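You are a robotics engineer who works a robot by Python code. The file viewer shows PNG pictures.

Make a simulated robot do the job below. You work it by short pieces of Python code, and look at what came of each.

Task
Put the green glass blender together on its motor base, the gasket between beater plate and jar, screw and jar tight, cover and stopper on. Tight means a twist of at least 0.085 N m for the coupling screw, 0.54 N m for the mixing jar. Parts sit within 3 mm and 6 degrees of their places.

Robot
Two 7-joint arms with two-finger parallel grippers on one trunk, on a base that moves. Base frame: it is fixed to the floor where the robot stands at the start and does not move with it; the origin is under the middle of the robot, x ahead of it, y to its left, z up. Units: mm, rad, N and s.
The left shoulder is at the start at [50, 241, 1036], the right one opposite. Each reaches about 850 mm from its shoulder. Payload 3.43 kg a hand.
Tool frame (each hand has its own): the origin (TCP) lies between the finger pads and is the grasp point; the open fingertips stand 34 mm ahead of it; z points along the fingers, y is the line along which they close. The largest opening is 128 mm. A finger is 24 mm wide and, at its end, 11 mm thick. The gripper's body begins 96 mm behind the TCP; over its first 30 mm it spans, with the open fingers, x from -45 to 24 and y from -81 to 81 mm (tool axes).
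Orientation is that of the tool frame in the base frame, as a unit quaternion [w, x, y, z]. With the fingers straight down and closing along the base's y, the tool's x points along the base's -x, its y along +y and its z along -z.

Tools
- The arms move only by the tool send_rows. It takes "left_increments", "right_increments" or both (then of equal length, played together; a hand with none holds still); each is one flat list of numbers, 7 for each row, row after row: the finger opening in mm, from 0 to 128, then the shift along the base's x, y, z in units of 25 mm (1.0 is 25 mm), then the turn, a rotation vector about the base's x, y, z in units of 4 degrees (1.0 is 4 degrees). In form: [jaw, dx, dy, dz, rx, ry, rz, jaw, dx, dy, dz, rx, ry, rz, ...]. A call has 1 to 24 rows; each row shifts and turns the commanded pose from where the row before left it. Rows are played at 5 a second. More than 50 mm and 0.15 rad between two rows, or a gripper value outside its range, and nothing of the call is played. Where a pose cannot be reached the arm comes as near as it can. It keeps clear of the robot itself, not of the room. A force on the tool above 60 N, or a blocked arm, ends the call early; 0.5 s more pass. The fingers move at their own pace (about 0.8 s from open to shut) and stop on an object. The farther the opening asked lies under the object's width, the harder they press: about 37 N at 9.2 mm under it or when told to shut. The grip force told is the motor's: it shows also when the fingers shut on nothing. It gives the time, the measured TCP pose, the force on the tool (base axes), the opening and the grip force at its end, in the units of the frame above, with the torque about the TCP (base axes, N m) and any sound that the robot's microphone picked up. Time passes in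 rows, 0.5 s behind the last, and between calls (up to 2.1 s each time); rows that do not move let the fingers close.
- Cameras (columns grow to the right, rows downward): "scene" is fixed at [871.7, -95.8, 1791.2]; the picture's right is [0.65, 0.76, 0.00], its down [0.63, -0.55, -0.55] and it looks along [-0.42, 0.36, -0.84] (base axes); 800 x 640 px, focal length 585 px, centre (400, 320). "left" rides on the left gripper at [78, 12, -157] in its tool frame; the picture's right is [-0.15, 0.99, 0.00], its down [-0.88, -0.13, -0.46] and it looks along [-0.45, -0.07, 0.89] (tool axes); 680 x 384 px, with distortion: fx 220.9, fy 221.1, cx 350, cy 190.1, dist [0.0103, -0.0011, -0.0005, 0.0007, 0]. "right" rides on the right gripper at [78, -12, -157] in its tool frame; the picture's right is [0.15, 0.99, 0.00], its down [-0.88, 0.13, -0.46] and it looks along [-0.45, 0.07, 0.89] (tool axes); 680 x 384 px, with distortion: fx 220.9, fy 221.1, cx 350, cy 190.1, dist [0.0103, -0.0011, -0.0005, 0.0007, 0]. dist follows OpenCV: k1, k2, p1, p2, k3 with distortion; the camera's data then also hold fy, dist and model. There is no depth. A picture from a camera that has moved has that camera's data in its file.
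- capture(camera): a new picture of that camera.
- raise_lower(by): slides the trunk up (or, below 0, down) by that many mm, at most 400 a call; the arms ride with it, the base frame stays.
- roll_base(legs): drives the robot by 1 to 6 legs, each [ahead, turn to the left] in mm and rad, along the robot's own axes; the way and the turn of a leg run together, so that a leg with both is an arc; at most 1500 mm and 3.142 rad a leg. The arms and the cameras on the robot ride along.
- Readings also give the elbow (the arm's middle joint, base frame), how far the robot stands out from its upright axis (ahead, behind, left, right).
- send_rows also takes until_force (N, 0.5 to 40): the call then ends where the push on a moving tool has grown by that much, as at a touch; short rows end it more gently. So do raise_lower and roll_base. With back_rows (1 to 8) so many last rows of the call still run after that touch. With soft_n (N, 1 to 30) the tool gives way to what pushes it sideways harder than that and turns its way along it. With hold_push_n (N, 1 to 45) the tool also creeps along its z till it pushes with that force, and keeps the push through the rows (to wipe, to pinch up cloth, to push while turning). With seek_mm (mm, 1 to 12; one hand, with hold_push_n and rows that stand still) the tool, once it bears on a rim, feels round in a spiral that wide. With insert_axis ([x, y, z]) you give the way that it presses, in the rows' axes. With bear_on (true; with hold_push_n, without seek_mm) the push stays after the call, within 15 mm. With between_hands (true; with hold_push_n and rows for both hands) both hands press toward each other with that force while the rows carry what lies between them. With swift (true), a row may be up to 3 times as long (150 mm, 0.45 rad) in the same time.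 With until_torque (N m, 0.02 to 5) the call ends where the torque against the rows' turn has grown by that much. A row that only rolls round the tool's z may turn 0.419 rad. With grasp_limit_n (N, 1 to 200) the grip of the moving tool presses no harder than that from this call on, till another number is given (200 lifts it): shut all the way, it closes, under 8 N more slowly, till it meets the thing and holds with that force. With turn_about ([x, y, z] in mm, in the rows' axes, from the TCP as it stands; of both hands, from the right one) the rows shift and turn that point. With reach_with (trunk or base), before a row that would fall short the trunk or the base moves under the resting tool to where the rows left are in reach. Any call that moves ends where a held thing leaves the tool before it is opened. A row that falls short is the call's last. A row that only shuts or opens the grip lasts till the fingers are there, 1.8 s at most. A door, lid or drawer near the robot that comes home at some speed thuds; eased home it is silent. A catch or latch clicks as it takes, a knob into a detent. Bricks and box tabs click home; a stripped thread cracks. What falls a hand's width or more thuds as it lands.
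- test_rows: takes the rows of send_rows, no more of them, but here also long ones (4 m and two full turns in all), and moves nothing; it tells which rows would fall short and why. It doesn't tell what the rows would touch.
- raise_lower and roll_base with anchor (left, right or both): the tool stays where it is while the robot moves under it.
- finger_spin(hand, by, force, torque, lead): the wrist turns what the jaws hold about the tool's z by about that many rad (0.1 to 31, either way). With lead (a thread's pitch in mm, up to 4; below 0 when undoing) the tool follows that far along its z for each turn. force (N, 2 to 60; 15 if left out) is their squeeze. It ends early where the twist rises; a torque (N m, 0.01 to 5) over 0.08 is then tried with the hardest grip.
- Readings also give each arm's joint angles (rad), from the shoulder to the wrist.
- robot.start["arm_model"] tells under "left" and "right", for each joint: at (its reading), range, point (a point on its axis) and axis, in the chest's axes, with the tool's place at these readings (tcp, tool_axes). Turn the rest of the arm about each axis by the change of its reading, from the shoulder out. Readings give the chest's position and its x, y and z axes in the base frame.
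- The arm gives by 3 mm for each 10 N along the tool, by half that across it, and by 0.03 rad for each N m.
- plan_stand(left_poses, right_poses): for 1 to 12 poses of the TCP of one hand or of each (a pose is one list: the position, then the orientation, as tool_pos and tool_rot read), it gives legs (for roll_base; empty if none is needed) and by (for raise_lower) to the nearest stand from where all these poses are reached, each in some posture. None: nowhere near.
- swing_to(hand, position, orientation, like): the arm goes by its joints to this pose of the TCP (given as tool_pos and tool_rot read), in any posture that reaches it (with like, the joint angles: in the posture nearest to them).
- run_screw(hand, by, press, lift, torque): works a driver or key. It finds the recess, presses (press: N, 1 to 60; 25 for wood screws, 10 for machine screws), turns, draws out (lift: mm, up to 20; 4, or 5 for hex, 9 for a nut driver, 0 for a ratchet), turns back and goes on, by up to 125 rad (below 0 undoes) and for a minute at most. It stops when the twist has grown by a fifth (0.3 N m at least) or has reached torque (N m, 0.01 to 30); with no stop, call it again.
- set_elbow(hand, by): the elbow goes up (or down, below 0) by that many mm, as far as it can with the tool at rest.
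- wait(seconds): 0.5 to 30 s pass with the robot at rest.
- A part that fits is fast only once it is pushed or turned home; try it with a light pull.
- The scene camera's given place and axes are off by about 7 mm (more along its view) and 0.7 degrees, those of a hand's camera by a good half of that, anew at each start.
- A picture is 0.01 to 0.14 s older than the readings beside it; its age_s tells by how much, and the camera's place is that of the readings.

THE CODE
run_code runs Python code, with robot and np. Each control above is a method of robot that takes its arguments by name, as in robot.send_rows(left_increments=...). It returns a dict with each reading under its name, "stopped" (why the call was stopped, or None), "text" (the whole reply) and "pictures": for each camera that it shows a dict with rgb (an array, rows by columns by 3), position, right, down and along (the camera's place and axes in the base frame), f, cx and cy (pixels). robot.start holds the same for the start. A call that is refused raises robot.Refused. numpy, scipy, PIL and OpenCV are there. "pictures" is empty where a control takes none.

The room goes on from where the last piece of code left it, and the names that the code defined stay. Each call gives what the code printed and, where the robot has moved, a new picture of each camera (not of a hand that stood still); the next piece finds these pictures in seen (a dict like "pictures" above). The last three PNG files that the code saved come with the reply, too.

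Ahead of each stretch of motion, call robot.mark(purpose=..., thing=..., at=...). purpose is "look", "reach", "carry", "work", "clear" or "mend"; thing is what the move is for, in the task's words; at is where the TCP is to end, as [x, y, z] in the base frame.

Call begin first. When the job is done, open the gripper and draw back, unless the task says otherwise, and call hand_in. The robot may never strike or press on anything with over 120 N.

Request:
begin()

```text
The code runs in /workdir/runs/start0.
time_s: 0.0
left_tool_pos: [387.8, 210.9, 991.1]
left_tool_rot: [0.0, 0.0, 1.0, 0.0]
left_contact_force: [-0.5, -0.4, -0.3]
left_moment: [0.0, 0.02, 0.02]
left_finger_gap: 128.0
left_grasp_force: 0.0
left_joint angles: [1.817, 0.815, -1.232, 1.892, -1.22, 1.995, -1.957]
left_elbow: [266.8, 453.1, 1097.3]
right_tool_pos: [527.6, -285.3, 975.2]
right_tool_rot: [0.0, 0.0, 1.0, -0.001]
right_contact_force: [0.5, 0.0, -0.2]
right_moment: [0.02, -0.03, 0.01]
right_finger_gap: 128.0
right_grasp_force: 0.1
right_joint angles: [1.738, 0.702, -1.258, 1.295, -1.557, 2.011, -2.524]
right_elbow: [295.4, -423.7, 1084.1]
trunk travel left (down, up): [-207.0, 194.0]
robot x, y, heading: [0.5, 0.1, -0.001]
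stands out: [575.0, 280.0, 522.0, 496.0]
chest position: [0.1, -0.1, 1036.0]
chest axes: [[1.0, 0.0, 0.0], [0.0, 1.0, 0.0], [0.0, 0.0, 1.0]]
at 0 s; pictures: scene, right, left
```

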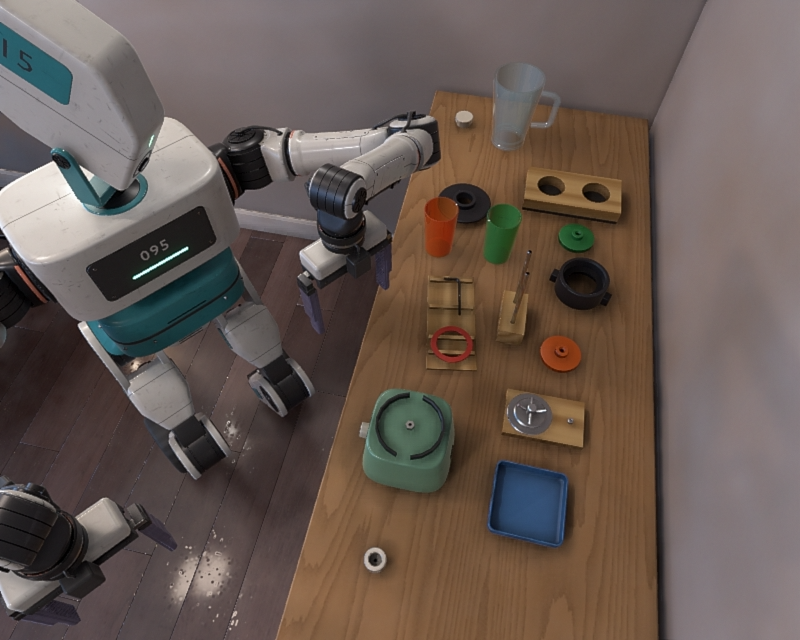

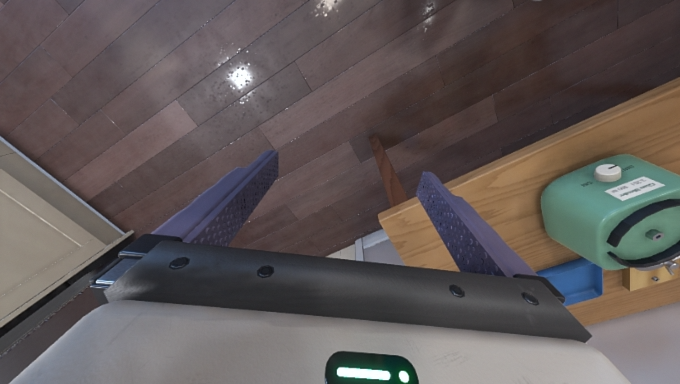

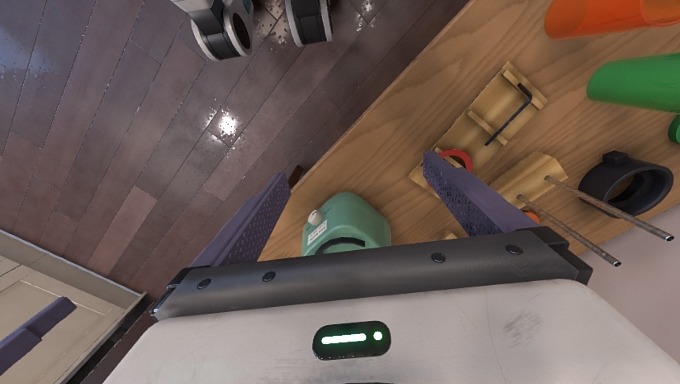

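```python
from PIL import Image
import cv2, json
S=robot.start
print(S.keys())
print(S['text'])
for k,v in S['pictures'].items():
    print(k,{a:b for a,b in v.items() if a!='rgb'})
print(json.dumps(S['arm_model']))
def crop(p,x0,y0,x1,y1,s,name):
    im=Image.fromarray(np.asarray(p['rgb']).astype('uint8')).crop((x0,y0,x1,y1)).resize((int((x1-x0)*s),int((y1-y0)*s)),Image.LANCZOS)
    im.save(name)
sc=S['pictures']['scene']
crop(sc,410,50,660,270,4,'a.png')
crop(sc,410,230,640,390,5,'b.png')
crop(sc,340,370,610,590,4,'c.png')
```

```text
dict_keys(['stopped', 'text', 'time_s', 'left_tool_pos', 'left_tool_rot', 'left_contact_force', 'left_moment', 'left_finger_gap', 'left_grasp_force', 'left_joint angles', 'left_elbow', 'right_tool_pos', 'right_tool_rot', 'right_contact_force', 'right_moment', 'right_finger_gap', 'right_grasp_force', 'right_joint angles', 'right_elbow', 'trunk travel left (down, up)', 'robot x, y, heading', 'stands out', 'chest position', 'chest axes', 'pictures', 'arm_model'])
time_s: 0.0
left_tool_pos: [387.8, 210.9, 991.1]
left_tool_rot: [0.0, 0.0, 1.0, 0.0]
left_contact_force: [-0.5, -0.4, -0.3]
left_moment: [0.0, 0.02, 0.02]
left_finger_gap: 128.0
left_grasp_force: 0.0
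left_joint angles: [1.817, 0.815, -1.232, 1.892, -1.22, 1.995, -1.957]
left_elbow: [266.8, 453.1, 1097.3]
right_tool_pos: [527.6, -285.3, 975.2]
right_tool_rot: [0.0, 0.0, 1.0, -0.001]
right_contact_force: [0.5, 0.0, -0.2]
right_moment: [0.02, -0.03, 0.01]
right_finger_gap: 128.0
right_grasp_force: 0.1
right_joint angles: [1.738, 0.702, -1.258, 1.295, -1.557, 2.011, -2.524]
right_elbow: [295.4, -423.7, 1084.1]
trunk travel left (down, up): [-207.0, 194.0]
robot x, y, heading: [0.5, 0.1, -0.001]
stands out: [575.0, 280.0, 522.0, 496.0]
chest position: [0.1, -0.1, 1036.0]
chest axes: [[1.0, 0.0, 0.0], [0.0, 1.0, 0.0], [0.0, 0.0, 1.0]]
scene {'position': array([ 871.7,  -95.8, 1791.2]), 'right': array([0.6521, 0.7582, 0.    ]), 'down': array([ 0.6344, -0.5456, -0.5476]), 'along': array([-0.4152,  0.3571, -0.8367]), 'f': 585.3, 'cx': 400.0, 'cy': 320.0, 'age_s': 0.107}
right {'position': array([ 449.1, -297.2, 1131.3]), 'right': array([-1.472e-01,  9.891e-01, -1.000e-04]), 'down': array([0.8797, 0.1309, 0.4572]), 'along': array([ 0.4523,  0.0672, -0.8894]), 'f': 220.9, 'cx': 350.0, 'cy': 190.1, 'fy': 221.1, 'dist': array([ 0.0103, -0.0011, -0.0005,  0.0007,  0.    ]), 'model': 'radial', 'age_s': 0.137}
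left {'position': array([ 310.4,  220.3, 1149.8]), 'right': array([ 1.460e-01,  9.893e-01, -6.000e-04]), 'down': array([ 0.8807, -0.1297,  0.4555]), 'along': array([ 0.4506, -0.0669, -0.8902]), 'f': 220.9, 'cx': 350.0, 'cy': 190.1, 'fy': 221.1, 'dist': array([ 0.0103, -0.0011, -0.0005,  0.0007,  0.    ]), 'model': 'radial', 'age_s': 0.111}
{"left": {"at": [1.81741, 0.81437, -1.23203, 1.89281, -1.21911, 1.99474, -1.95564], "range": [[-1.15192, 2.96706], [-0.40143, 2.56563], [-2.56563, 2.56563], [0.03491, 2.51327], [-2.86234, 2.86234], [-2.00713, 2.00713], [-3.00197, 3.00197]], "point": [[50.0, 176.7, 0.0], [50.0, 241.1, 0.0], [111.9, 308.8, 15.6], [268.0, 453.7, 61.7], [317.3, 382.3, 107.5], [387.4, 210.1, 191.5], [387.4, 210.1, 136.5]], "axis": [[0.0, -1.0, 0.0], [-0.244, 0.0, 0.9698], [-0.6656, -0.7273, -0.1675], [0.4646, -0.2281, -0.8556], [-0.3434, 0.8442, -0.4116], [0.9263, 0.3768, 0.0], [-0.0001, 0.0003, 1.0]], "slides": [false, false, false, false, false, false, false], "tcp": [387.4, 210.0, -44.5], "tool_axes": [[-1.0, -0.0015, -0.0001], [-0.0015, 1.0, -0.0003], [0.0001, -0.0003, -1.0]]}, "right": {"at": [1.73905, 0.70127, -1.25821, 1.29573, -1.55666, 2.00992, -2.5234], "range": [[-1.15192, 2.96706], [-0.40143, 2.56563], [-2.56563, 2.56563], [0.03491, 2.51327], [-2.86234, 2.86234], [-2.00713, 2.00713], [-3.00197, 3.00197]], "point": [[50.0, -176.8, 0.0], [50.0, -241.2, 0.0], [120.1, -301.2, 11.9], [294.6, -426.6, 47.8], [376.9, -392.6, 88.9], [527.3, -285.7, 175.7], [527.3, -285.7, 120.7]], "axis": [[0.0, -1.0, 0.0], [0.1674, 0.0, -0.9859], [0.7532, -0.6452, 0.1279], [-0.355, -0.235, 0.9049], [0.7375, 0.5244, 0.4255], [-0.5795, 0.815, 0.0], [0.0003, 0.0002, -1.0]], "slides": [false, false, false, false, false, false, false], "tcp": [527.4, -285.6, -60.3], "tool_axes":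 [[-1.0, 0.0001, -0.0003], [0.0001, 1.0, 0.0002], [0.0003, 0.0002, -1.0]]}}
at 0 s; pictures: a.png, b.png, c.png
```

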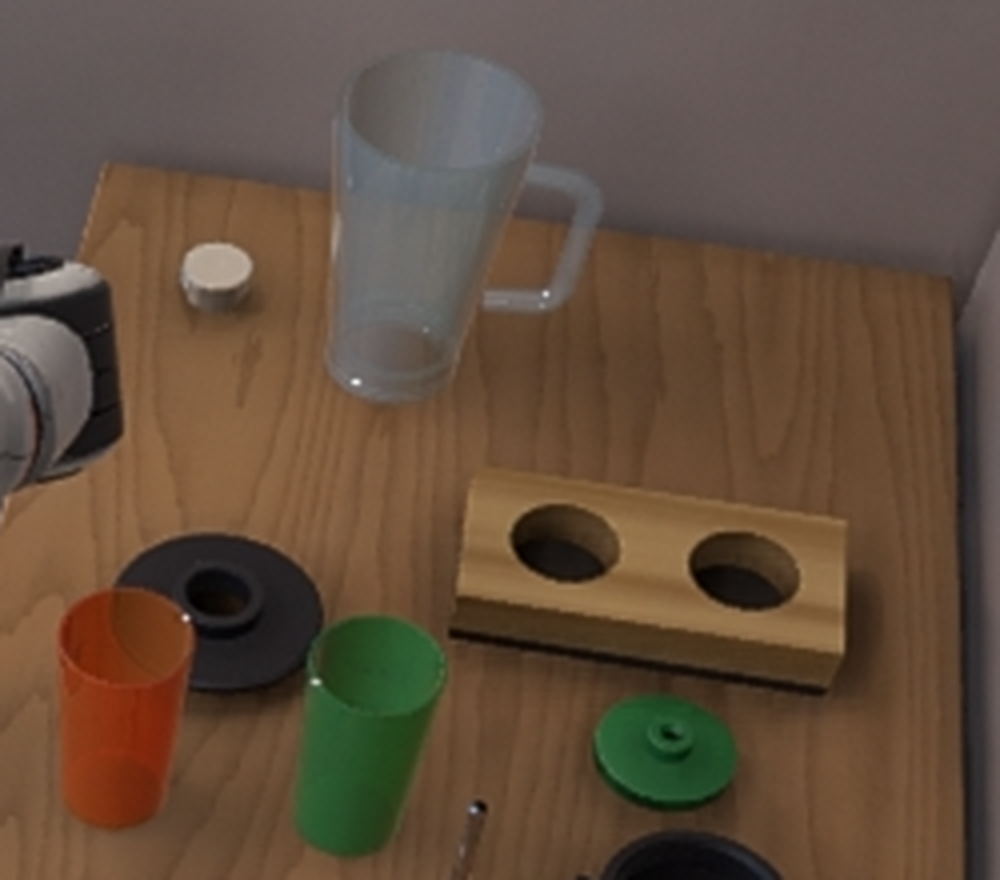

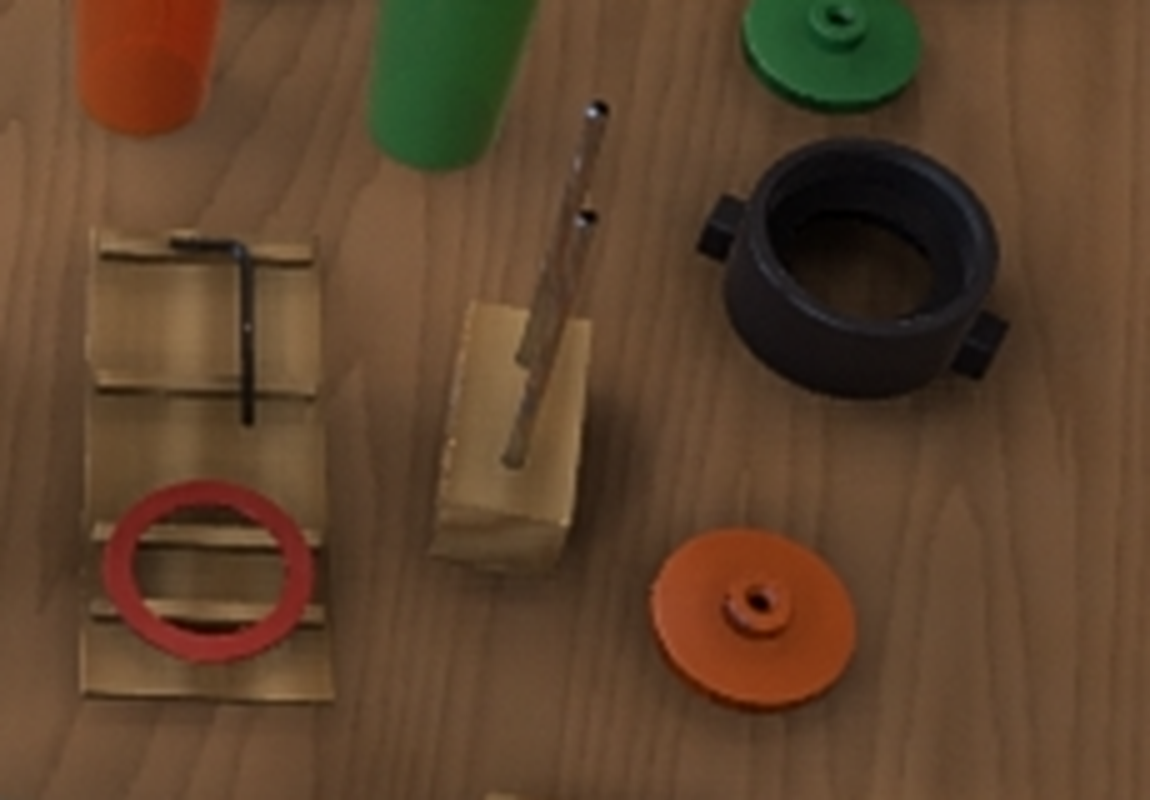

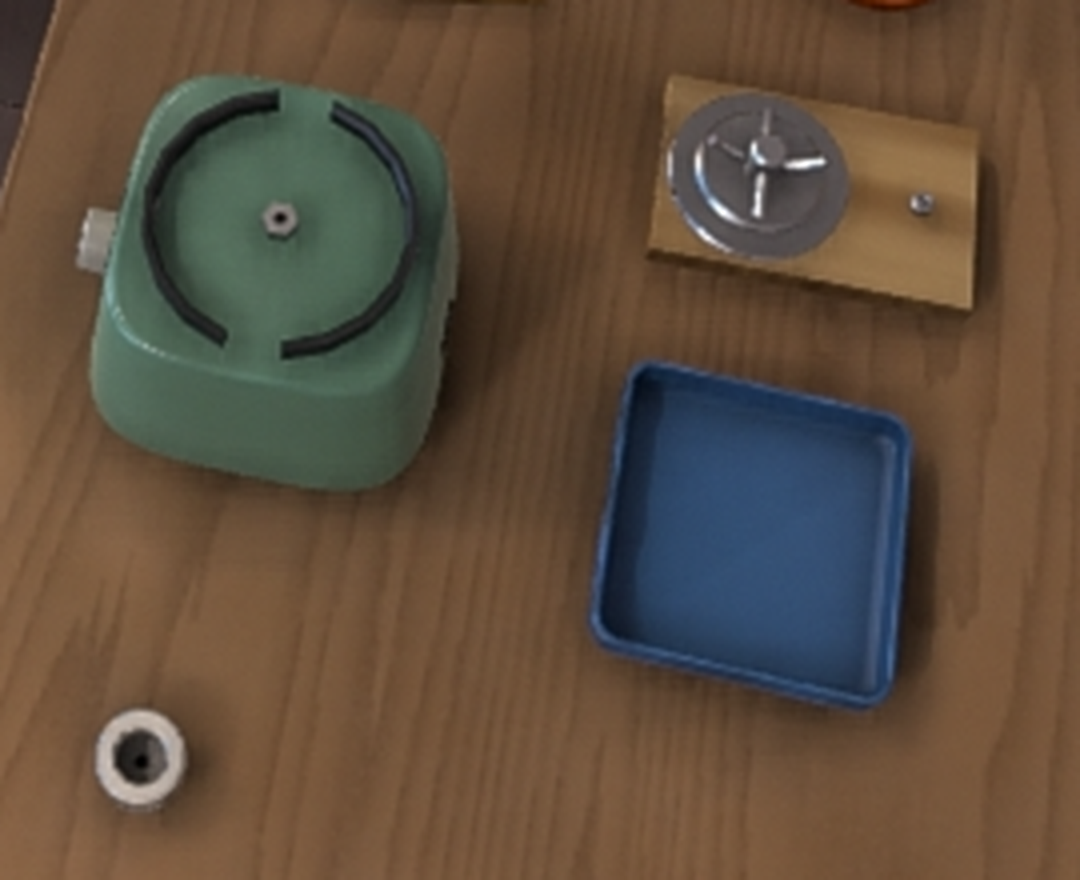

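```python
def cap(cam,n=4):
    ps=[robot.capture(camera=cam)['pictures'][cam] for i in range(n)]
    p=dict(ps[-1]); p['rgb']=np.clip(np.mean([np.asarray(q['rgb'],float) for q in ps],0),0,255)
    return p
sc0=cap('scene',6); L0=cap('left',6); R0=cap('right',6)
crop(L0,400,20,680,280,4,'a.png')
crop(R0,520,130,680,310,6,'b.png')
crop(L0,280,170,420,270,7,'c.png')
print(robot.capture(camera='scene')['text'])
```

```text
taken
at 0 s; pictures: a.png, b.png, c.png
```

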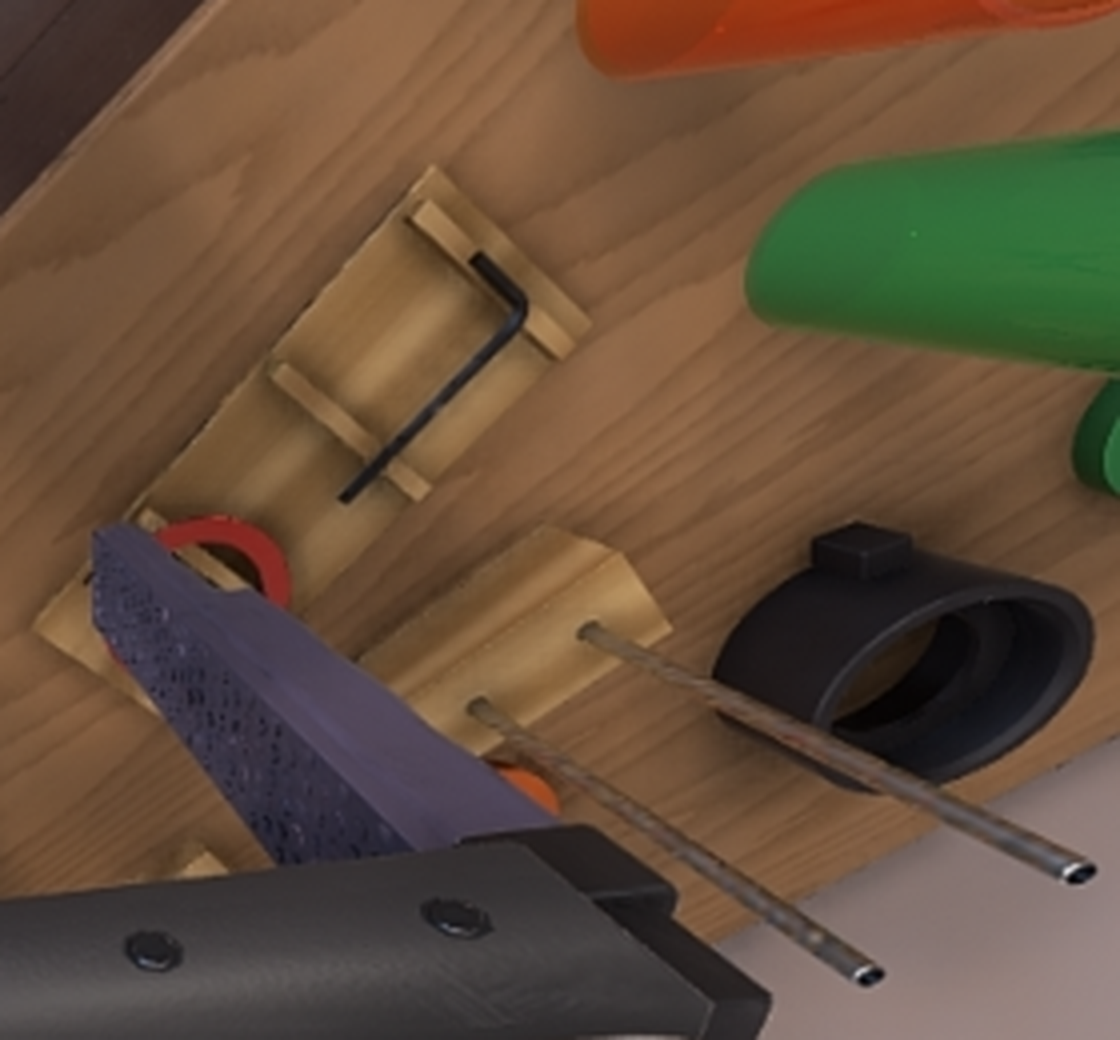

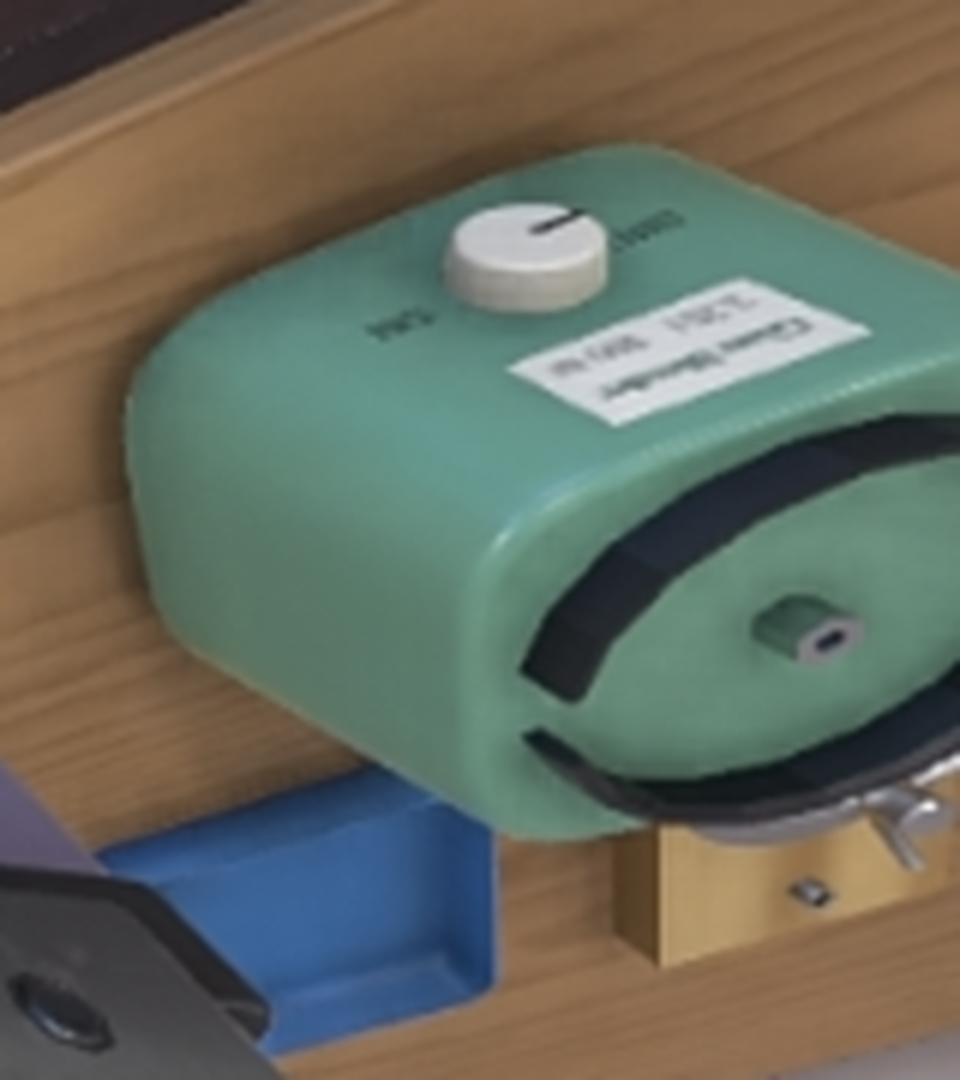

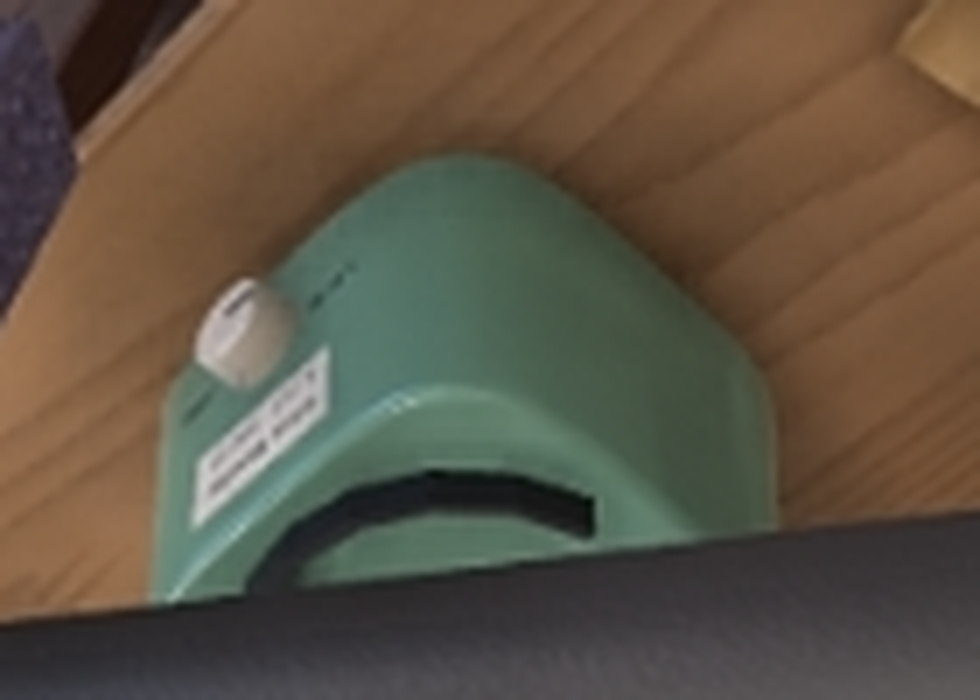

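```python
np.set_printoptions(precision=2,suppress=True,linewidth=160)
from scipy.spatial.transform import Rotation as Rot
from scipy.optimize import least_squares
def camR(p): return np.array([p['right'],p['down'],p['along']],float)
def Kof(p): return np.array([[p['f'],0,p['cx']],[0,p.get('fy',p['f']),p['cy']],[0,0,1.]])
def ray(p,uv):
    d=np.asarray(p.get('dist',np.zeros(5)),float)
    n=cv2.undistortPoints(np.array([[uv]],float),Kof(p),d)[0,0]
    v=camR(p).T@np.array([n[0],n[1],1.]); return np.array(p['position'],float),v/np.linalg.norm(v)
def proj(p,X):
    X=np.atleast_2d(np.asarray(X,float)); Xc=(X-np.array(p['position']))@camR(p).T
    d=np.asarray(p.get('dist',np.zeros(5)),float)
    return cv2.projectPoints(Xc,np.zeros(3),np.zeros(3),Kof(p),d)[0][:,0,:]
def onz(p,uv,z):
    o,v=ray(p,uv); return o+v*(z-o[2])/v[2]
def tri(*obs):
    A=np.zeros((3,3));b=np.zeros(3);rs=[]
    for p,uv in obs:
        o,v=ray(p,uv);M=np.eye(3)-np.outer(v,v);A+=M;b+=M@o;rs.append((o,M))
    X=np.linalg.solve(A,b); return X,np.array([np.linalg.norm(M@(X-o)) for o,M in rs])
B=lambda x,y:(410+x/5,230+y/5)
C=lambda x,y:(340+x/4,370+y/4)
A=lambda x,y:(410+x/4,50+y/4)
La=lambda x,y:(400+x/4,20+y/4)
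Rb=lambda x,y:(520+x/6,130+y/6)
print('key tip',tri((sc0,B(248,424)),(L0,La(343,500))))
print('key short',tri((sc0,B(171,243)),(L0,La(475,256))))
print('key bend',tri((sc0,B(243,249)),(L0,La(522,306))))
print('straw1',tri((sc0,B(597,108)),(L0,La(1078,873))))
print('straw2',tri((sc0,B(586,216)),(L0,La(868,975))))
print('rack corner',tri((sc0,B(92,228)),(L0,La(433,165))))
print('rack corner',tri((sc0,B(82,692)),(L0,La(33,627))))
print('shaft',tri((sc0,C(280,218)),(R0,Rb(830,641))))
print('screw',tri((sc0,C(922,202)),(R0,Rb(817,896))))
print('blade hub',tri((sc0,C(769,149)),(R0,Rb(930,817))))
print('block corner',tri((sc0,C(971,308)),(R0,Rb(662,966))))
```

```text
key tip (array([444.26, 431.72, 786.49]), array([2.57, 2.57]))
key short (array([356.77, 468.86, 787.46]), array([4.47, 4.47]))
key bend (array([377.67, 492.2 , 783.93]), array([4.43, 4.43]))
straw1 (array([506.2 , 527.34, 967.54]), array([3.6, 3.6]))
straw2 (array([536.7 , 488.02, 967.55]), array([3.11, 3.11]))
rack corner (array([324.79, 452.4 , 780.74]), array([4.36, 4.36]))
rack corner (array([488.01, 302.5 , 776.  ]), array([0.16, 0.16]))
shaft (array([588.  , 170.57, 875.9 ]), array([1.21, 1.21]))
screw (array([746.37, 429.08, 781.03]), array([1.09, 1.09]))
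blade hub (array([686.45, 383.11, 806.71]), array([0.6, 0.6]))
block corner (array([793.51, 408.71, 776.72]), array([0.4, 0.4]))
at 0 s; pictures: none, as the robot has not moved
```

```python
zt=760
pts={'edge1':(436.5,90.5),'edge2':(277,638),'back1':(648,119),'back2':(657,630),'coupling':(375.3,559.5),'stopper':(464,118),'jarbot':(507,138),'cover':(464.5,203),'collar':(580,287),'gasket':(452,344),'tray':(528,503),'ocup':(438,247),'gcup':(497,254),'olid':(561,353),'glid':(576,237)}
P={}
for k,v in pts.items():
    P[k]=onz(sc0,v,zt); print(k,P[k])
e=P['edge2']-P['edge1']; print(np.degrees(np.arctan2(e[1],e[0])))
e/=np.linalg.norm(e); n=np.array([-e[1],e[0],0]); print('n',n,'dist',P['edge1']@n, P['back1']@n,P['back2']@n)
for k in P: print(k,round(P[k]@n),round(-P[k]@e))
for k,X in dict(shaft=[588,170,876],screw=[746,429,781],hub=[686,383,806],keytip=[444,431,786],straw1=[506,527,967],straw2=[537,488,967]).items(): print(k,round(np.array(X)@n),round(-np.array(X)@e))
# table edge from the left cam
for uv in [(468,2),(300,185)]:
    for z in (750,760,770):
        X=onz(L0,uv,z); print(uv,z,X@n, onz(sc0,(360,353),z)@n)
# top-down
U,V=np.meshgrid(np.arange(1100,-700,-1.5),np.arange(1200,350,-1.5))
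X=U[...,None]*(-e)+V[...,None]*n+np.array([0,0,zt])
uv=proj(sc0,X.reshape(-1,3)).reshape(U.shape+(2,)).astype('float32')-0.5
Image.fromarray(cv2.remap(sc0['rgb'].astype('uint8'),uv[...,0],uv[...,1],cv2.INTER_CUBIC)).save('a.png')
crop(sc0,355,540,395,580,22,'b.png')
crop(sc0,395,410,425,440,25,'c.png')
```

```text
edge1 [-161.66  929.32  760.  ]
edge2 [ 682.99 -185.5   760.  ]
back1 [ 304.54 1280.51  760.  ]
back2 [1061.27  271.24  760.  ]
coupling [693.68   3.21 760.  ]
stopper [-24.38 904.5  760.  ]
jarbot [108.45 933.76 760.  ]
cover [205.04 683.68 760.  ]
collar [551.24 698.93 760.  ]
gasket [474.11 386.81 760.  ]
tray [795.74 264.66 760.  ]
ocup [265.13 540.81 760.  ]
gcup [367.82 628.45 760.  ]
olid [633.91 539.98 760.  ]
glid [451.81 804.19 760.  ]
-52.85040302448402
n [0.8 0.6 0. ] dist 432.3602037451289 1016.0309962120111 1009.7034205399135
edge1 432 838
edge2 432 -560
back1 1016 837
back2 1010 -425
coupling 555 -416
stopper 527 736
jarbot 650 679
cover 576 421
collar 861 224
gasket 611 22
tray 794 -270
ocup 538 271
gcup 673 279
olid 831 48
glid 846 368
shaft 571 -220
screw 854 -109
hub 778 -109
keytip 614 75
straw1 722 114
straw2 723 65
(468, 2) 750 434.08417321442096 430.3213340421156
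(468, 2) 760 432.7425643211593 432.3058106885816
(468, 2) 770 431.40095542789766 434.29028733504754
(300, 185) 750 443.8572966822708 430.3213340421156
(300, 185) 760 442.27123747715694 432.3058106885816
(300, 185) 770 440.6851782720432 434.29028733504754
at 0 s; pictures: a.png, b.png, c.png
```

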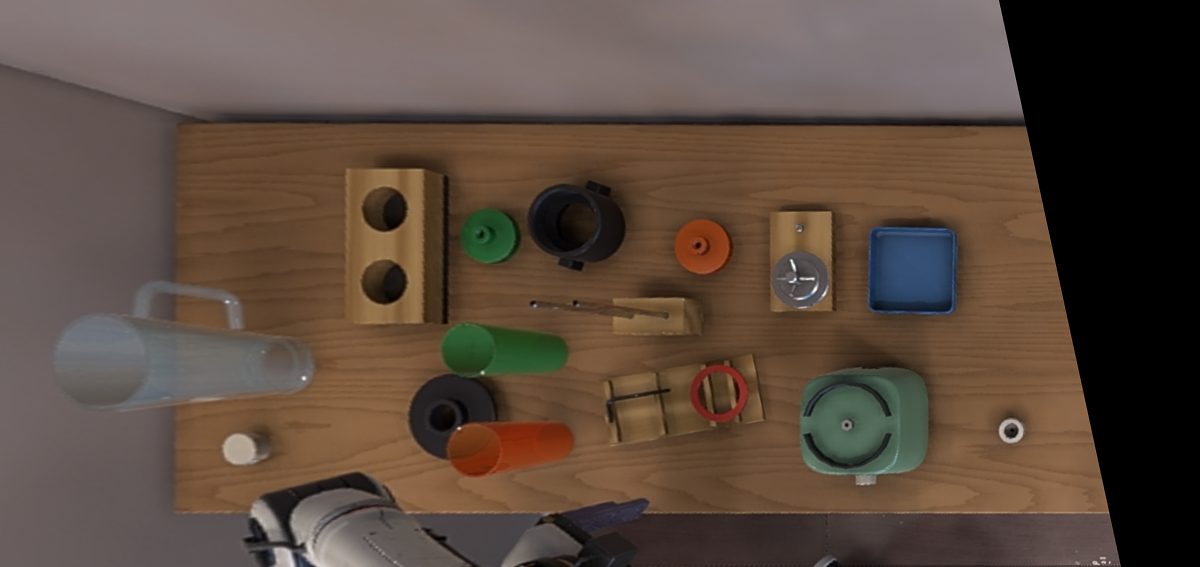

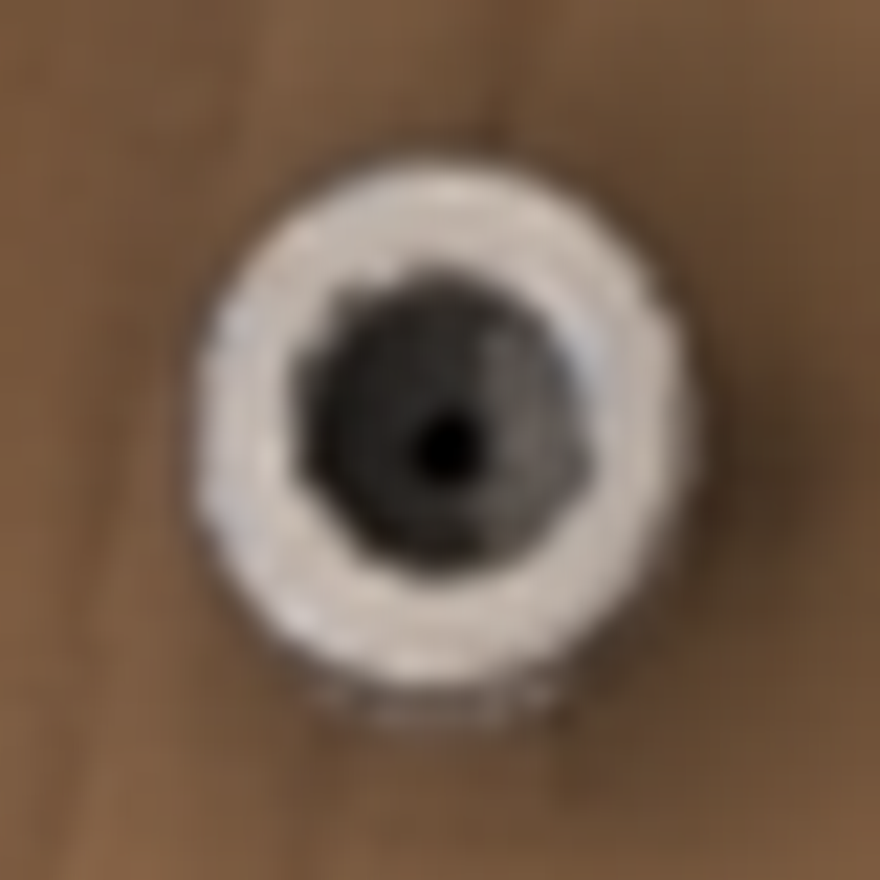

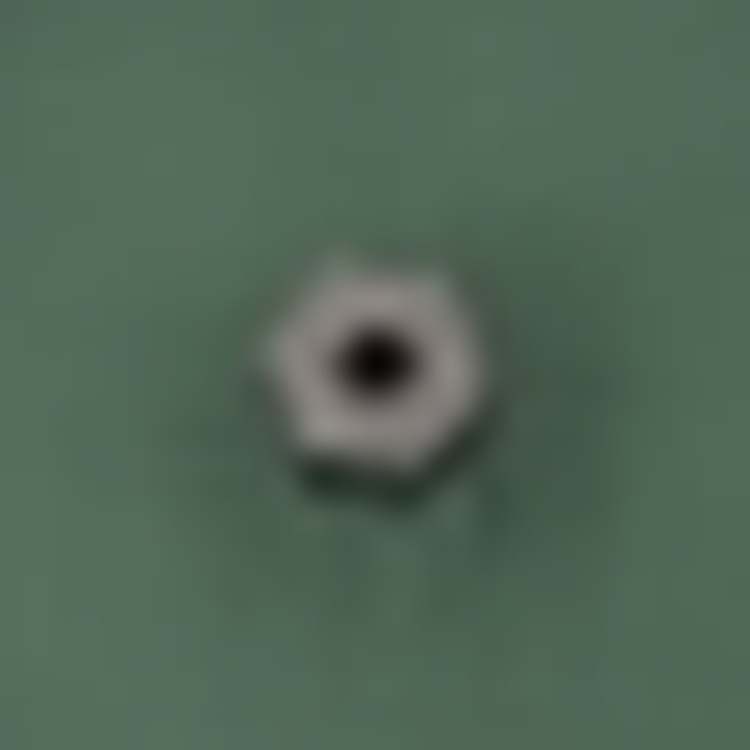

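```python
TH=np.radians(37.15)
nA=np.array([np.cos(TH),np.sin(TH),0]); nB=np.array([-np.sin(TH),np.cos(TH),0]); Z=np.array([0,0,1.])
RT=np.array([nA,nB,Z]).T
def W(a,b,z): return RT@np.array([a,b,z],float)
def T(X): return np.asarray(X,float)@RT
def Rdown(yaw_deg): # yaw in base frame; 0: tool x along -x
    return Rot.from_euler('z',yaw_deg,degrees=True)*Rot.from_quat([0,1,0,0])
def q_of(R): x,y,z,w=R.as_quat(); return [w,x,y,z]
def R_of(q): return Rot.from_quat([q[1],q[2],q[3],q[0]])
def pose(X,R): return [float(v) for v in list(X)+q_of(R)]
crop(sc0,0,100,340,500,3,'a.png')
for lp in ([pose(W(854,-109,810),Rdown(37))],[pose(W(854,-109,810),Rdown(37)),pose(W(861,224,810),Rdown(37))],[pose(W(990,0,810),Rdown(37))],[pose(W(1200,0,810),Rdown(37))]):
    r=robot.plan_stand(left_poses=lp); print(r)
r=robot.plan_stand(left_poses=[pose(W(854,-109,810),Rdown(37)),pose(W(861,224,810),Rdown(37)),pose(W(571,-220,920),Rdown(37))],right_poses=[pose(W(555,-416,800),Rdown(37)),pose(W(571,-220,920),Rdown(37))]); print(r)
```

```text
{'stopped': None, 'text': 'legs: [[0.0, 0.321], [237.2, 0.0], [0.0, -0.321]]\nby: 0.0', 'legs': [[0.0, 0.321], [237.2, 0.0], [0.0, -0.321]], 'by': 0.0, 'pictures': {}}
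{'stopped': None, 'text': 'legs: [[0.0, 0.321], [237.2, 0.0], [0.0, -0.321]]\nby: 0.0', 'legs': [[0.0, 0.321], [237.2, 0.0], [0.0, -0.321]], 'by': 0.0, 'pictures': {}}
{'stopped': None, 'text': 'legs: [[0.0, 0.588], [270.4, 0.0], [0.0, -1.635]]\nby: -100.0', 'legs': [[0.0, 0.588], [270.4, 0.0], [0.0, -1.635]], 'by': -100.0, 'pictures': {}}
{'stopped': None, 'text': 'legs: None\nby: None', 'legs': None, 'by': None, 'pictures': {}}
{'stopped': None, 'text': 'legs: [[0.0, 0.321], [237.2, 0.0], [0.0, -0.321]]\nby: 0.0', 'legs': [[0.0, 0.321], [237.2, 0.0], [0.0, -0.321]], 'by': 0.0, 'pictures': {}}
at 0 s; pictures: scene, a.png
```

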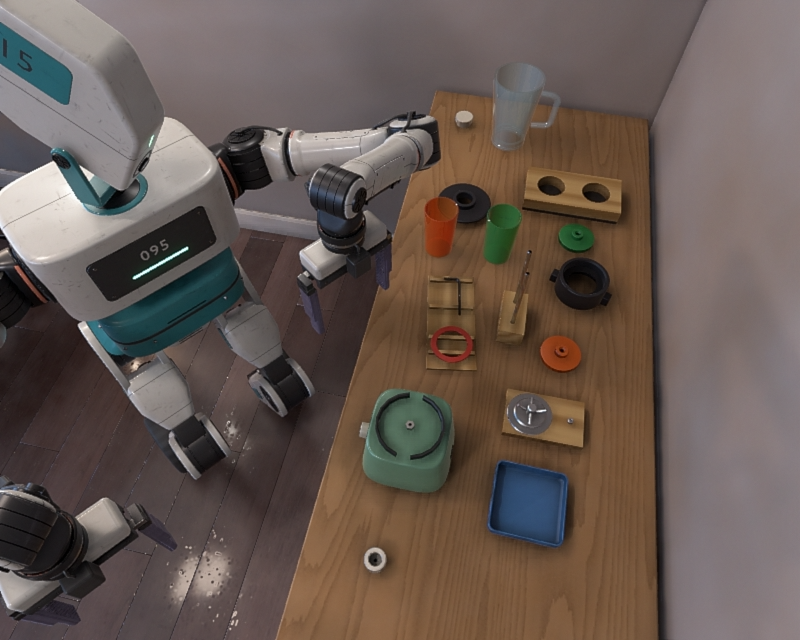

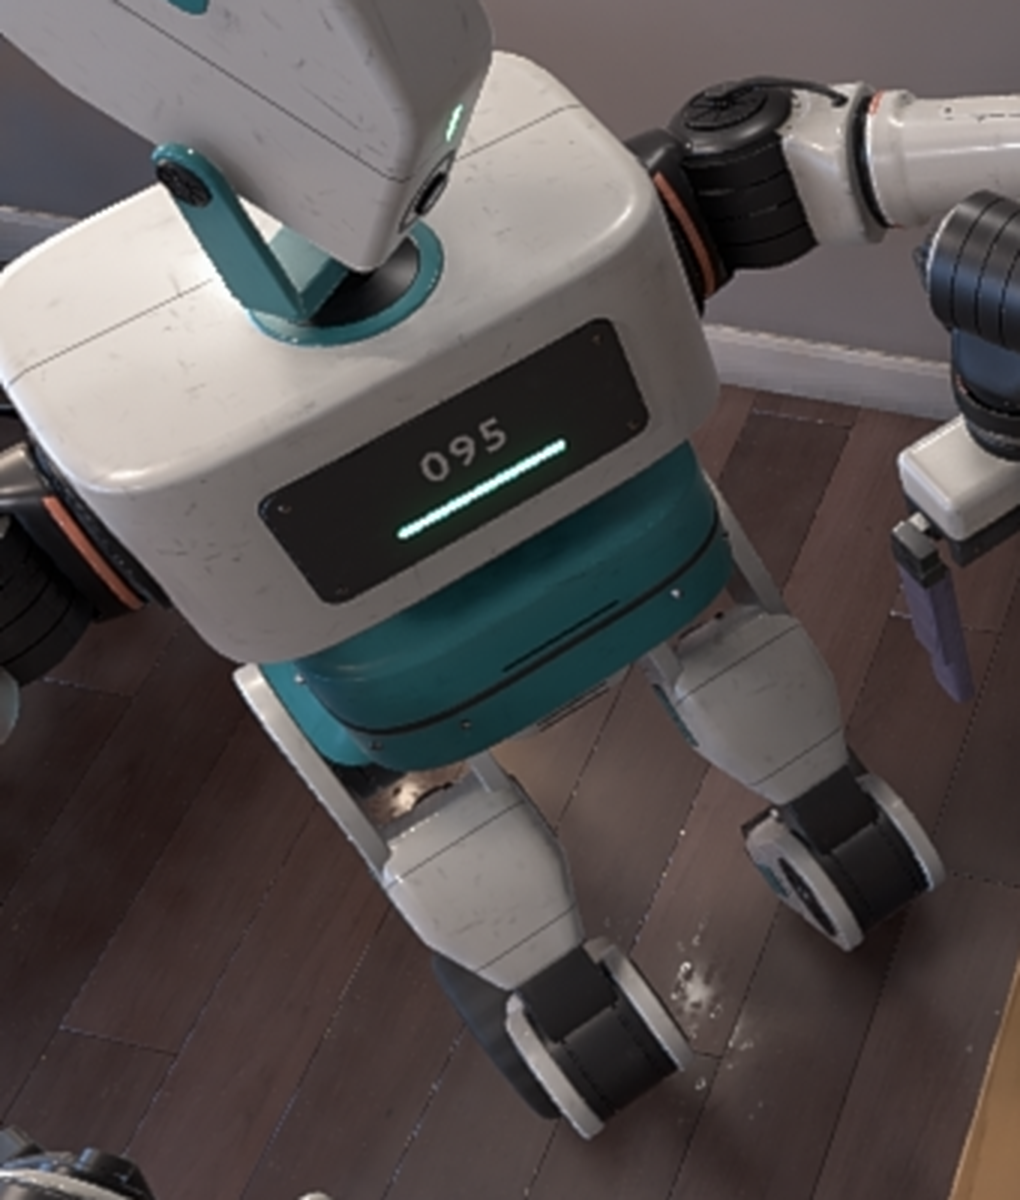

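```python
D=lambda x,y:(x/3,100+y/3)
for name,a,b,zs in [('seam',(8,383),(578,105),(1080,1100,1120,1140)),('panel top',(283,510),(597,339),(1040,1060,1080,1100)),('panel bot',(340,588),(631,426),(980,1000,1020,1040)),('belly',(376,745),(675,594),(760,800,840,880,920))]:
    for z in zs: print(name,z,onz(sc0,D(*a),z),onz(sc0,D(*b),z))
print(proj(sc0,[[50,241,1036],[50,176.7,1036],[266.8,453.1,1097.3],[387.8,210.9+70,991.1-34],[387.8,210.9-70,991.1-34],[527.6,-285.3+70,975.2-34]]))
for d in range(850,1250,25):
    r=robot.plan_stand(left_poses=[pose(W(d,241,810),Rdown(37))],right_poses=[pose(W(d,-241,810),Rdown(37))]); print(d,r['legs'],r['by'])
    if r['legs'] is None: break
```

```text
seam 1080 [ -36.32 -163.61 1080.  ] [ -35.73  183.88 1080.  ]
seam 1100 [ -10.79 -161.7  1100.  ] [ -10.21  176.02 1100.  ]
seam 1120 [  14.75 -159.79 1120.  ] [  15.31  168.15 1120.  ]
seam 1140 [  40.28 -157.89 1140.  ] [  40.83  160.29 1140.  ]
panel top 1040 [ 101.46  -88.43 1040.  ] [ 101.61  104.56 1040.  ]
panel top 1060 [ 121.96  -88.63 1060.  ] [ 122.11   99.23 1060.  ]
panel top 1080 [ 142.47  -88.83 1080.  ] [ 142.61   93.89 1080.  ]
panel top 1100 [ 162.98  -89.02 1100.  ] [ 163.12   88.56 1100.  ]
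panel bot 980 [113.95 -87.71 980.  ] [116.44  99.76 980.  ]
panel bot 1000 [ 132.63  -87.91 1000.  ] [ 135.06   94.94 1000.  ]
panel bot 1020 [ 151.31  -88.11 1020.  ] [ 153.68   90.12 1020.  ]
panel bot 1040 [ 169.99  -88.31 1040.  ] [ 172.3   85.3 1040. ]
belly 760 [  46.81 -125.8   760.  ] [ 70.59  94.88 760.  ]
belly 800 [  78.81 -124.64  800.  ] [101.66  87.49 800.  ]
belly 840 [ 110.81 -123.48  840.  ] [132.74  80.09 840.  ]
belly 880 [ 142.81 -122.31  880.  ] [163.81  72.69 880.  ]
belly 920 [ 174.8  -121.15  920.  ] [194.89  65.3  920.  ]
[[249.85 163.95]
 [219.97 179.79]
 [412.37 147.3 ]
 [383.04 288.42]
 [319.   332.28]
 [172.78 545.32]]
850 [[0.0, 0.588], [270.4, 0.0], [0.0, -0.065]] 0.0
875 None None
at 0 s; pictures: scene
```

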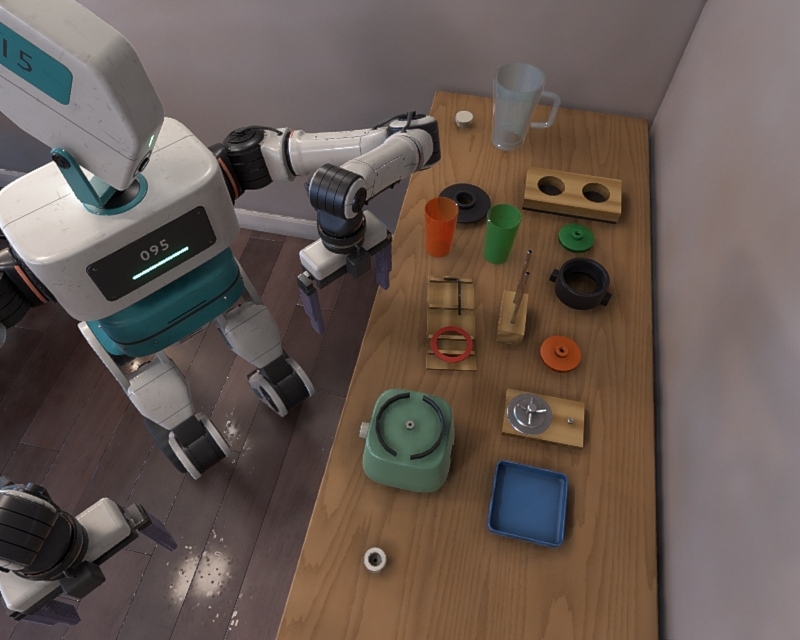

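```python
AM=S['arm_model']
def fk(h,q,full=False):
    m=AM[h]; R=np.eye(3); t=np.zeros(3); pts=[]
    for i in range(7):
        p=np.array(m['point'][i]); a=np.array(m['axis'][i]); a=a/np.linalg.norm(a)
        pts.append(R@p+t)
        Ri=cv2.Rodrigues(a*(q[i]-m['at'][i]))[0]
        t=R@(p-Ri@p)+t; R=R@Ri
    X=R@np.array(m['tcp'])+t; Rt=R@np.array(m['tool_axes']).T
    return (X,Rt,pts) if full else (X,Rt)
def ik(h,X,R,q0=None,tries=4):
    m=AM[h]; lo,hi=np.array(m['range']).T; mid=(lo+hi)/2; best=None; rng=np.random.default_rng(0)
    def f(q):
        x,r=fk(h,q); return np.r_[(x-X),cv2.Rodrigues(r@R.T)[0].ravel()*300,0.5*((q-mid)/((hi-lo)/2))**6]
    for k in range(tries):
        s=np.clip((np.array(m['at']) if q0 is None else np.array(q0))+(rng.normal(0,.5,7) if k else 0),lo+.02,hi-.02)
        if k%2: s[6]=rng.uniform(-2.5,2.5)
        r=least_squares(f,s,bounds=(lo,hi),max_nfev=80)
        if best is None or r.cost<best.cost-1e-3: best=r
    q=best.x; return q,np.linalg.norm(best.fun[:6]),np.min(np.minimum(q-lo,hi-q))
st=np.array([262,-30,1036+50.])
for h,nm,p,yaw in [('right','coupling',(555,-416,800),0),('right','coupling',(555,-416,800),90),('right','motor',(571,-220,910),0),('right','motor',(571,-220,910),90),('right','motor hi',(571,-220,970),90),('right','screw',(854,-109,812),0),('right','screw hi',(854,-109,900),0),('right','key',(600,120,812),90),('right','key',(600,120,812),-90),('left','motor key',(571,-220,980),0),('left','motor key',(571,-220,980),-90),('left','motor key',(571,-220,980),180),('left','collar',(861,224,810),0),('left','collar',(861,224,1050),0),('left','jar',(650,679,950),0),('left','stopper',(527,736,800),0)]:
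    q,e,mg=ik(h,np.array(p)-st,Rdown(yaw).as_matrix()); print(h,nm,yaw,q,round(e,2),round(mg,2),fk(h,q,True)[2][3]+st)
```

```text
right coupling 0 [ 1.22  1.64 -1.43  2.29 -1.69  1.4  -2.48] 0.0 0.22 [ 310.01 -581.8  1089.69]
right coupling 90 [ 0.82  1.66 -1.04  2.29 -1.68  1.36  2.24] 0.0 0.22 [ 312.32 -581.53 1099.54]
right motor 0 [ 1.92  0.95 -1.7   2.36 -1.32  1.54 -1.75] 0.0 0.16 [ 497.69 -511.53 1151.18]
right motor 90 [ 2.37  0.84 -2.19  2.36 -1.18  1.24  2.86] 0.0 0.14 [ 474.02 -490.15 1235.33]
right motor hi 90 [ 2.49  0.85 -2.1   2.28 -1.    1.38  2.79] 0.0 0.21 [ 452.79 -492.45 1252.48]
right screw 0 [ 1.53  0.15 -1.64  0.9  -1.56  1.49 -2.39] 0.0 0.52 [ 621.17 -297.71 1071.96]
right screw hi 0 [ 1.67  0.15 -1.58  0.89 -1.5   1.63 -2.4 ] 0.0 0.37 [ 620.14 -296.86 1115.68]
right key 90 [ 0.97 -0.33 -1.13  1.41 -2.31  2.01  3.  ] 5.29 0.0 [ 552.95 -152.13  930.26]
right key -90 [ 1.58 -0.24 -1.7   1.43 -1.54  1.44  0.1 ] 0.0 0.16 [ 608.26 -177.83 1087.4 ]
left motor key 0 [ 2.07 -0.37 -1.6   1.24 -1.06  1.52 -1.55] 0.0 0.03 [ 559.82   80.53 1220.41]
left motor key -90 [ 2.33 -0.4  -1.85  1.25 -0.7   1.33  3.  ] 1.54 0.0 [ 518.09   72.35 1272.56]
left motor key 180 [ 2.08 -0.37 -1.62  1.24 -1.05  1.51  1.59] 0.0 0.03 [ 558.28   80.33 1223.02]
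left collar 0 [ 1.51  0.53 -1.6   1.03 -1.59  1.5  -2.64] 0.0 0.36 [ 589.13  350.5  1068.87]
left collar 0 [ 2.04  0.36 -1.92  0.73 -1.16  1.79 -2.81] 0.0 0.2 [ 579.91  302.83 1213.82]
left jar 0 [-0.11  1.76  0.15  1.45 -1.57  1.57 -3.  ] 118.09 0.0 [ 338.29  514.97 1145.22]
left stopper 0 [ 0.19  1.95 -0.93  1.63 -1.57  0.8  -3.  ] 129.5 0.0 [ 304.58  505.14 1186.07]
at 0 s; pictures: none, as the robot has not moved
```

```python
def ony(p,uv,y):
    o,v=ray(p,uv); return o+v*(y-o[1])/v[1]
for nm,uv in [('plate top',(718,480)),('plate low',(780,612)),('knee',(805,630)),('shin',(845,735)),('belly corner',(730,560)),('chest corner',(718,400))]:
    print(nm,[ony(sc0,D(*uv),y) for y in (140,160,180)])
def chk(st,hd,items):
    Rh=Rot.from_euler('z',-hd,degrees=True)
    for h,nm,p,yaw in items:
        Rr=Rdown(yaw) if np.isscalar(yaw) else yaw
        q,e,mg=ik(h,Rh.apply(np.array(p)-st),(Rh*Rr).as_matrix(),tries=6); print(h,nm,yaw if np.isscalar(yaw) else '',q,round(e,2),round(mg,2),Rh.inv().apply(fk(h,q,True)[2][3])+st)
chk(np.array([250,-40,1086.]),-15,[('right','coupling',(555,-416,800),0),('right','motor',(571,-220,910),0),('right','motor hi',(571,-220,980),-90),('left','screw',(854,-109,812),0),('left','screw hi',(854,-109,900),0),('left','key',(600,120,812),90),('left','gasket',(611,22,812),90),('left','motor',(571,-220,930),0),('left','motor',(571,-220,980),180),('left','collar',(861,224,810),0),('left','collar',(861,224,1050),0),('left','jar',(650,679,950),90),('left','stopper',(527,736,800),90)])
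```

```text
plate top [array([113.05, 140.  , 892.93]), array([ 48.71, 160.  , 816.74]), array([-15.64, 180.  , 740.55])]
plate low [array([143.84, 140.  , 774.91]), array([ 82.1 , 160.  , 688.71]), array([ 20.37, 180.  , 602.51])]
knee [array([182.18, 140.  , 795.14]), array([123.69, 160.  , 710.66]), array([ 65.21, 180.  , 626.18])]
shin [array([192.49, 140.  , 667.64]), array([134.88, 160.  , 572.34]), array([ 77.27, 180.  , 477.05])]
belly corner [array([ 74.93, 140.  , 765.75]), array([  7.35, 160.  , 678.77]), array([-60.23, 180.  , 591.8 ])]
chest corner [array([ 165.47,  140.  , 1015.72]), array([105.57, 160.  , 949.95]), array([ 45.67, 180.  , 884.17])]
right coupling 0 [ 1.62  1.12 -1.8   2.06 -1.64  1.4  -2.46] 0.0 0.45 [ 313.28 -586.73 1089.08]
right motor 0 [ 1.83  0.56 -1.64  2.07 -1.35  1.53 -1.91] 0.0 0.45 [ 453.74 -496.74 1153.63]
right motor hi -90 [ 1.95  0.55 -1.55  1.99 -1.18  1.64 -0.37] 0.0 0.37 [ 444.9  -491.47 1188.68]
left screw 0 [ 1.54  0.15 -1.65  0.84 -1.54  1.48 -2.18] 0.0 0.52 [ 666.14  124.49 1073.38]
left screw hi 0 [ 1.68  0.14 -1.6   0.84 -1.48  1.63 -2.19] 0.0 0.38 [ 664.66  123.94 1117.62]
left key 90 [ 1.36  1.19 -1.51  2.43 -1.72  1.54 -0.07] 0.0 0.08 [ 558.93  417.71 1059.51]
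left gasket 90 [ 1.57  0.79 -1.71  2.25 -1.66  1.46  0.16] 0.0 0.26 [ 638.3   319.44 1083.03]
left motor 0 [ 1.84 -0.04 -1.59  1.58 -1.3   1.55 -1.27] 0.0 0.36 [ 640.49   72.63 1168.04]
left motor 180 [ 1.99 -0.04 -1.59  1.52 -1.15  1.56  1.81] 0.0 0.36 [ 625.58   75.63 1210.45]
left collar 0 [ 1.6   1.   -1.74  1.34 -1.52  1.43 -2.55] 0.0 0.45 [ 603.53  373.75 1087.52]
left collar 0 [ 2.2   0.83 -2.01  1.1  -1.22  1.8  -2.66] 0.0 0.2 [ 594.8   341.83 1210.58]
left jar 90 [ 0.48  1.77 -0.48  0.72 -1.46  1.71 -2.25] 0.0 0.29 [ 431.36  477.44 1141.08]
left stopper 90 [ 1.6   1.9  -1.81  0.75 -1.41  1.42 -2.47] 0.0 0.53 [ 358.68  490.55 1079.21]
at 0 s; pictures: none, as the robot has not moved
```

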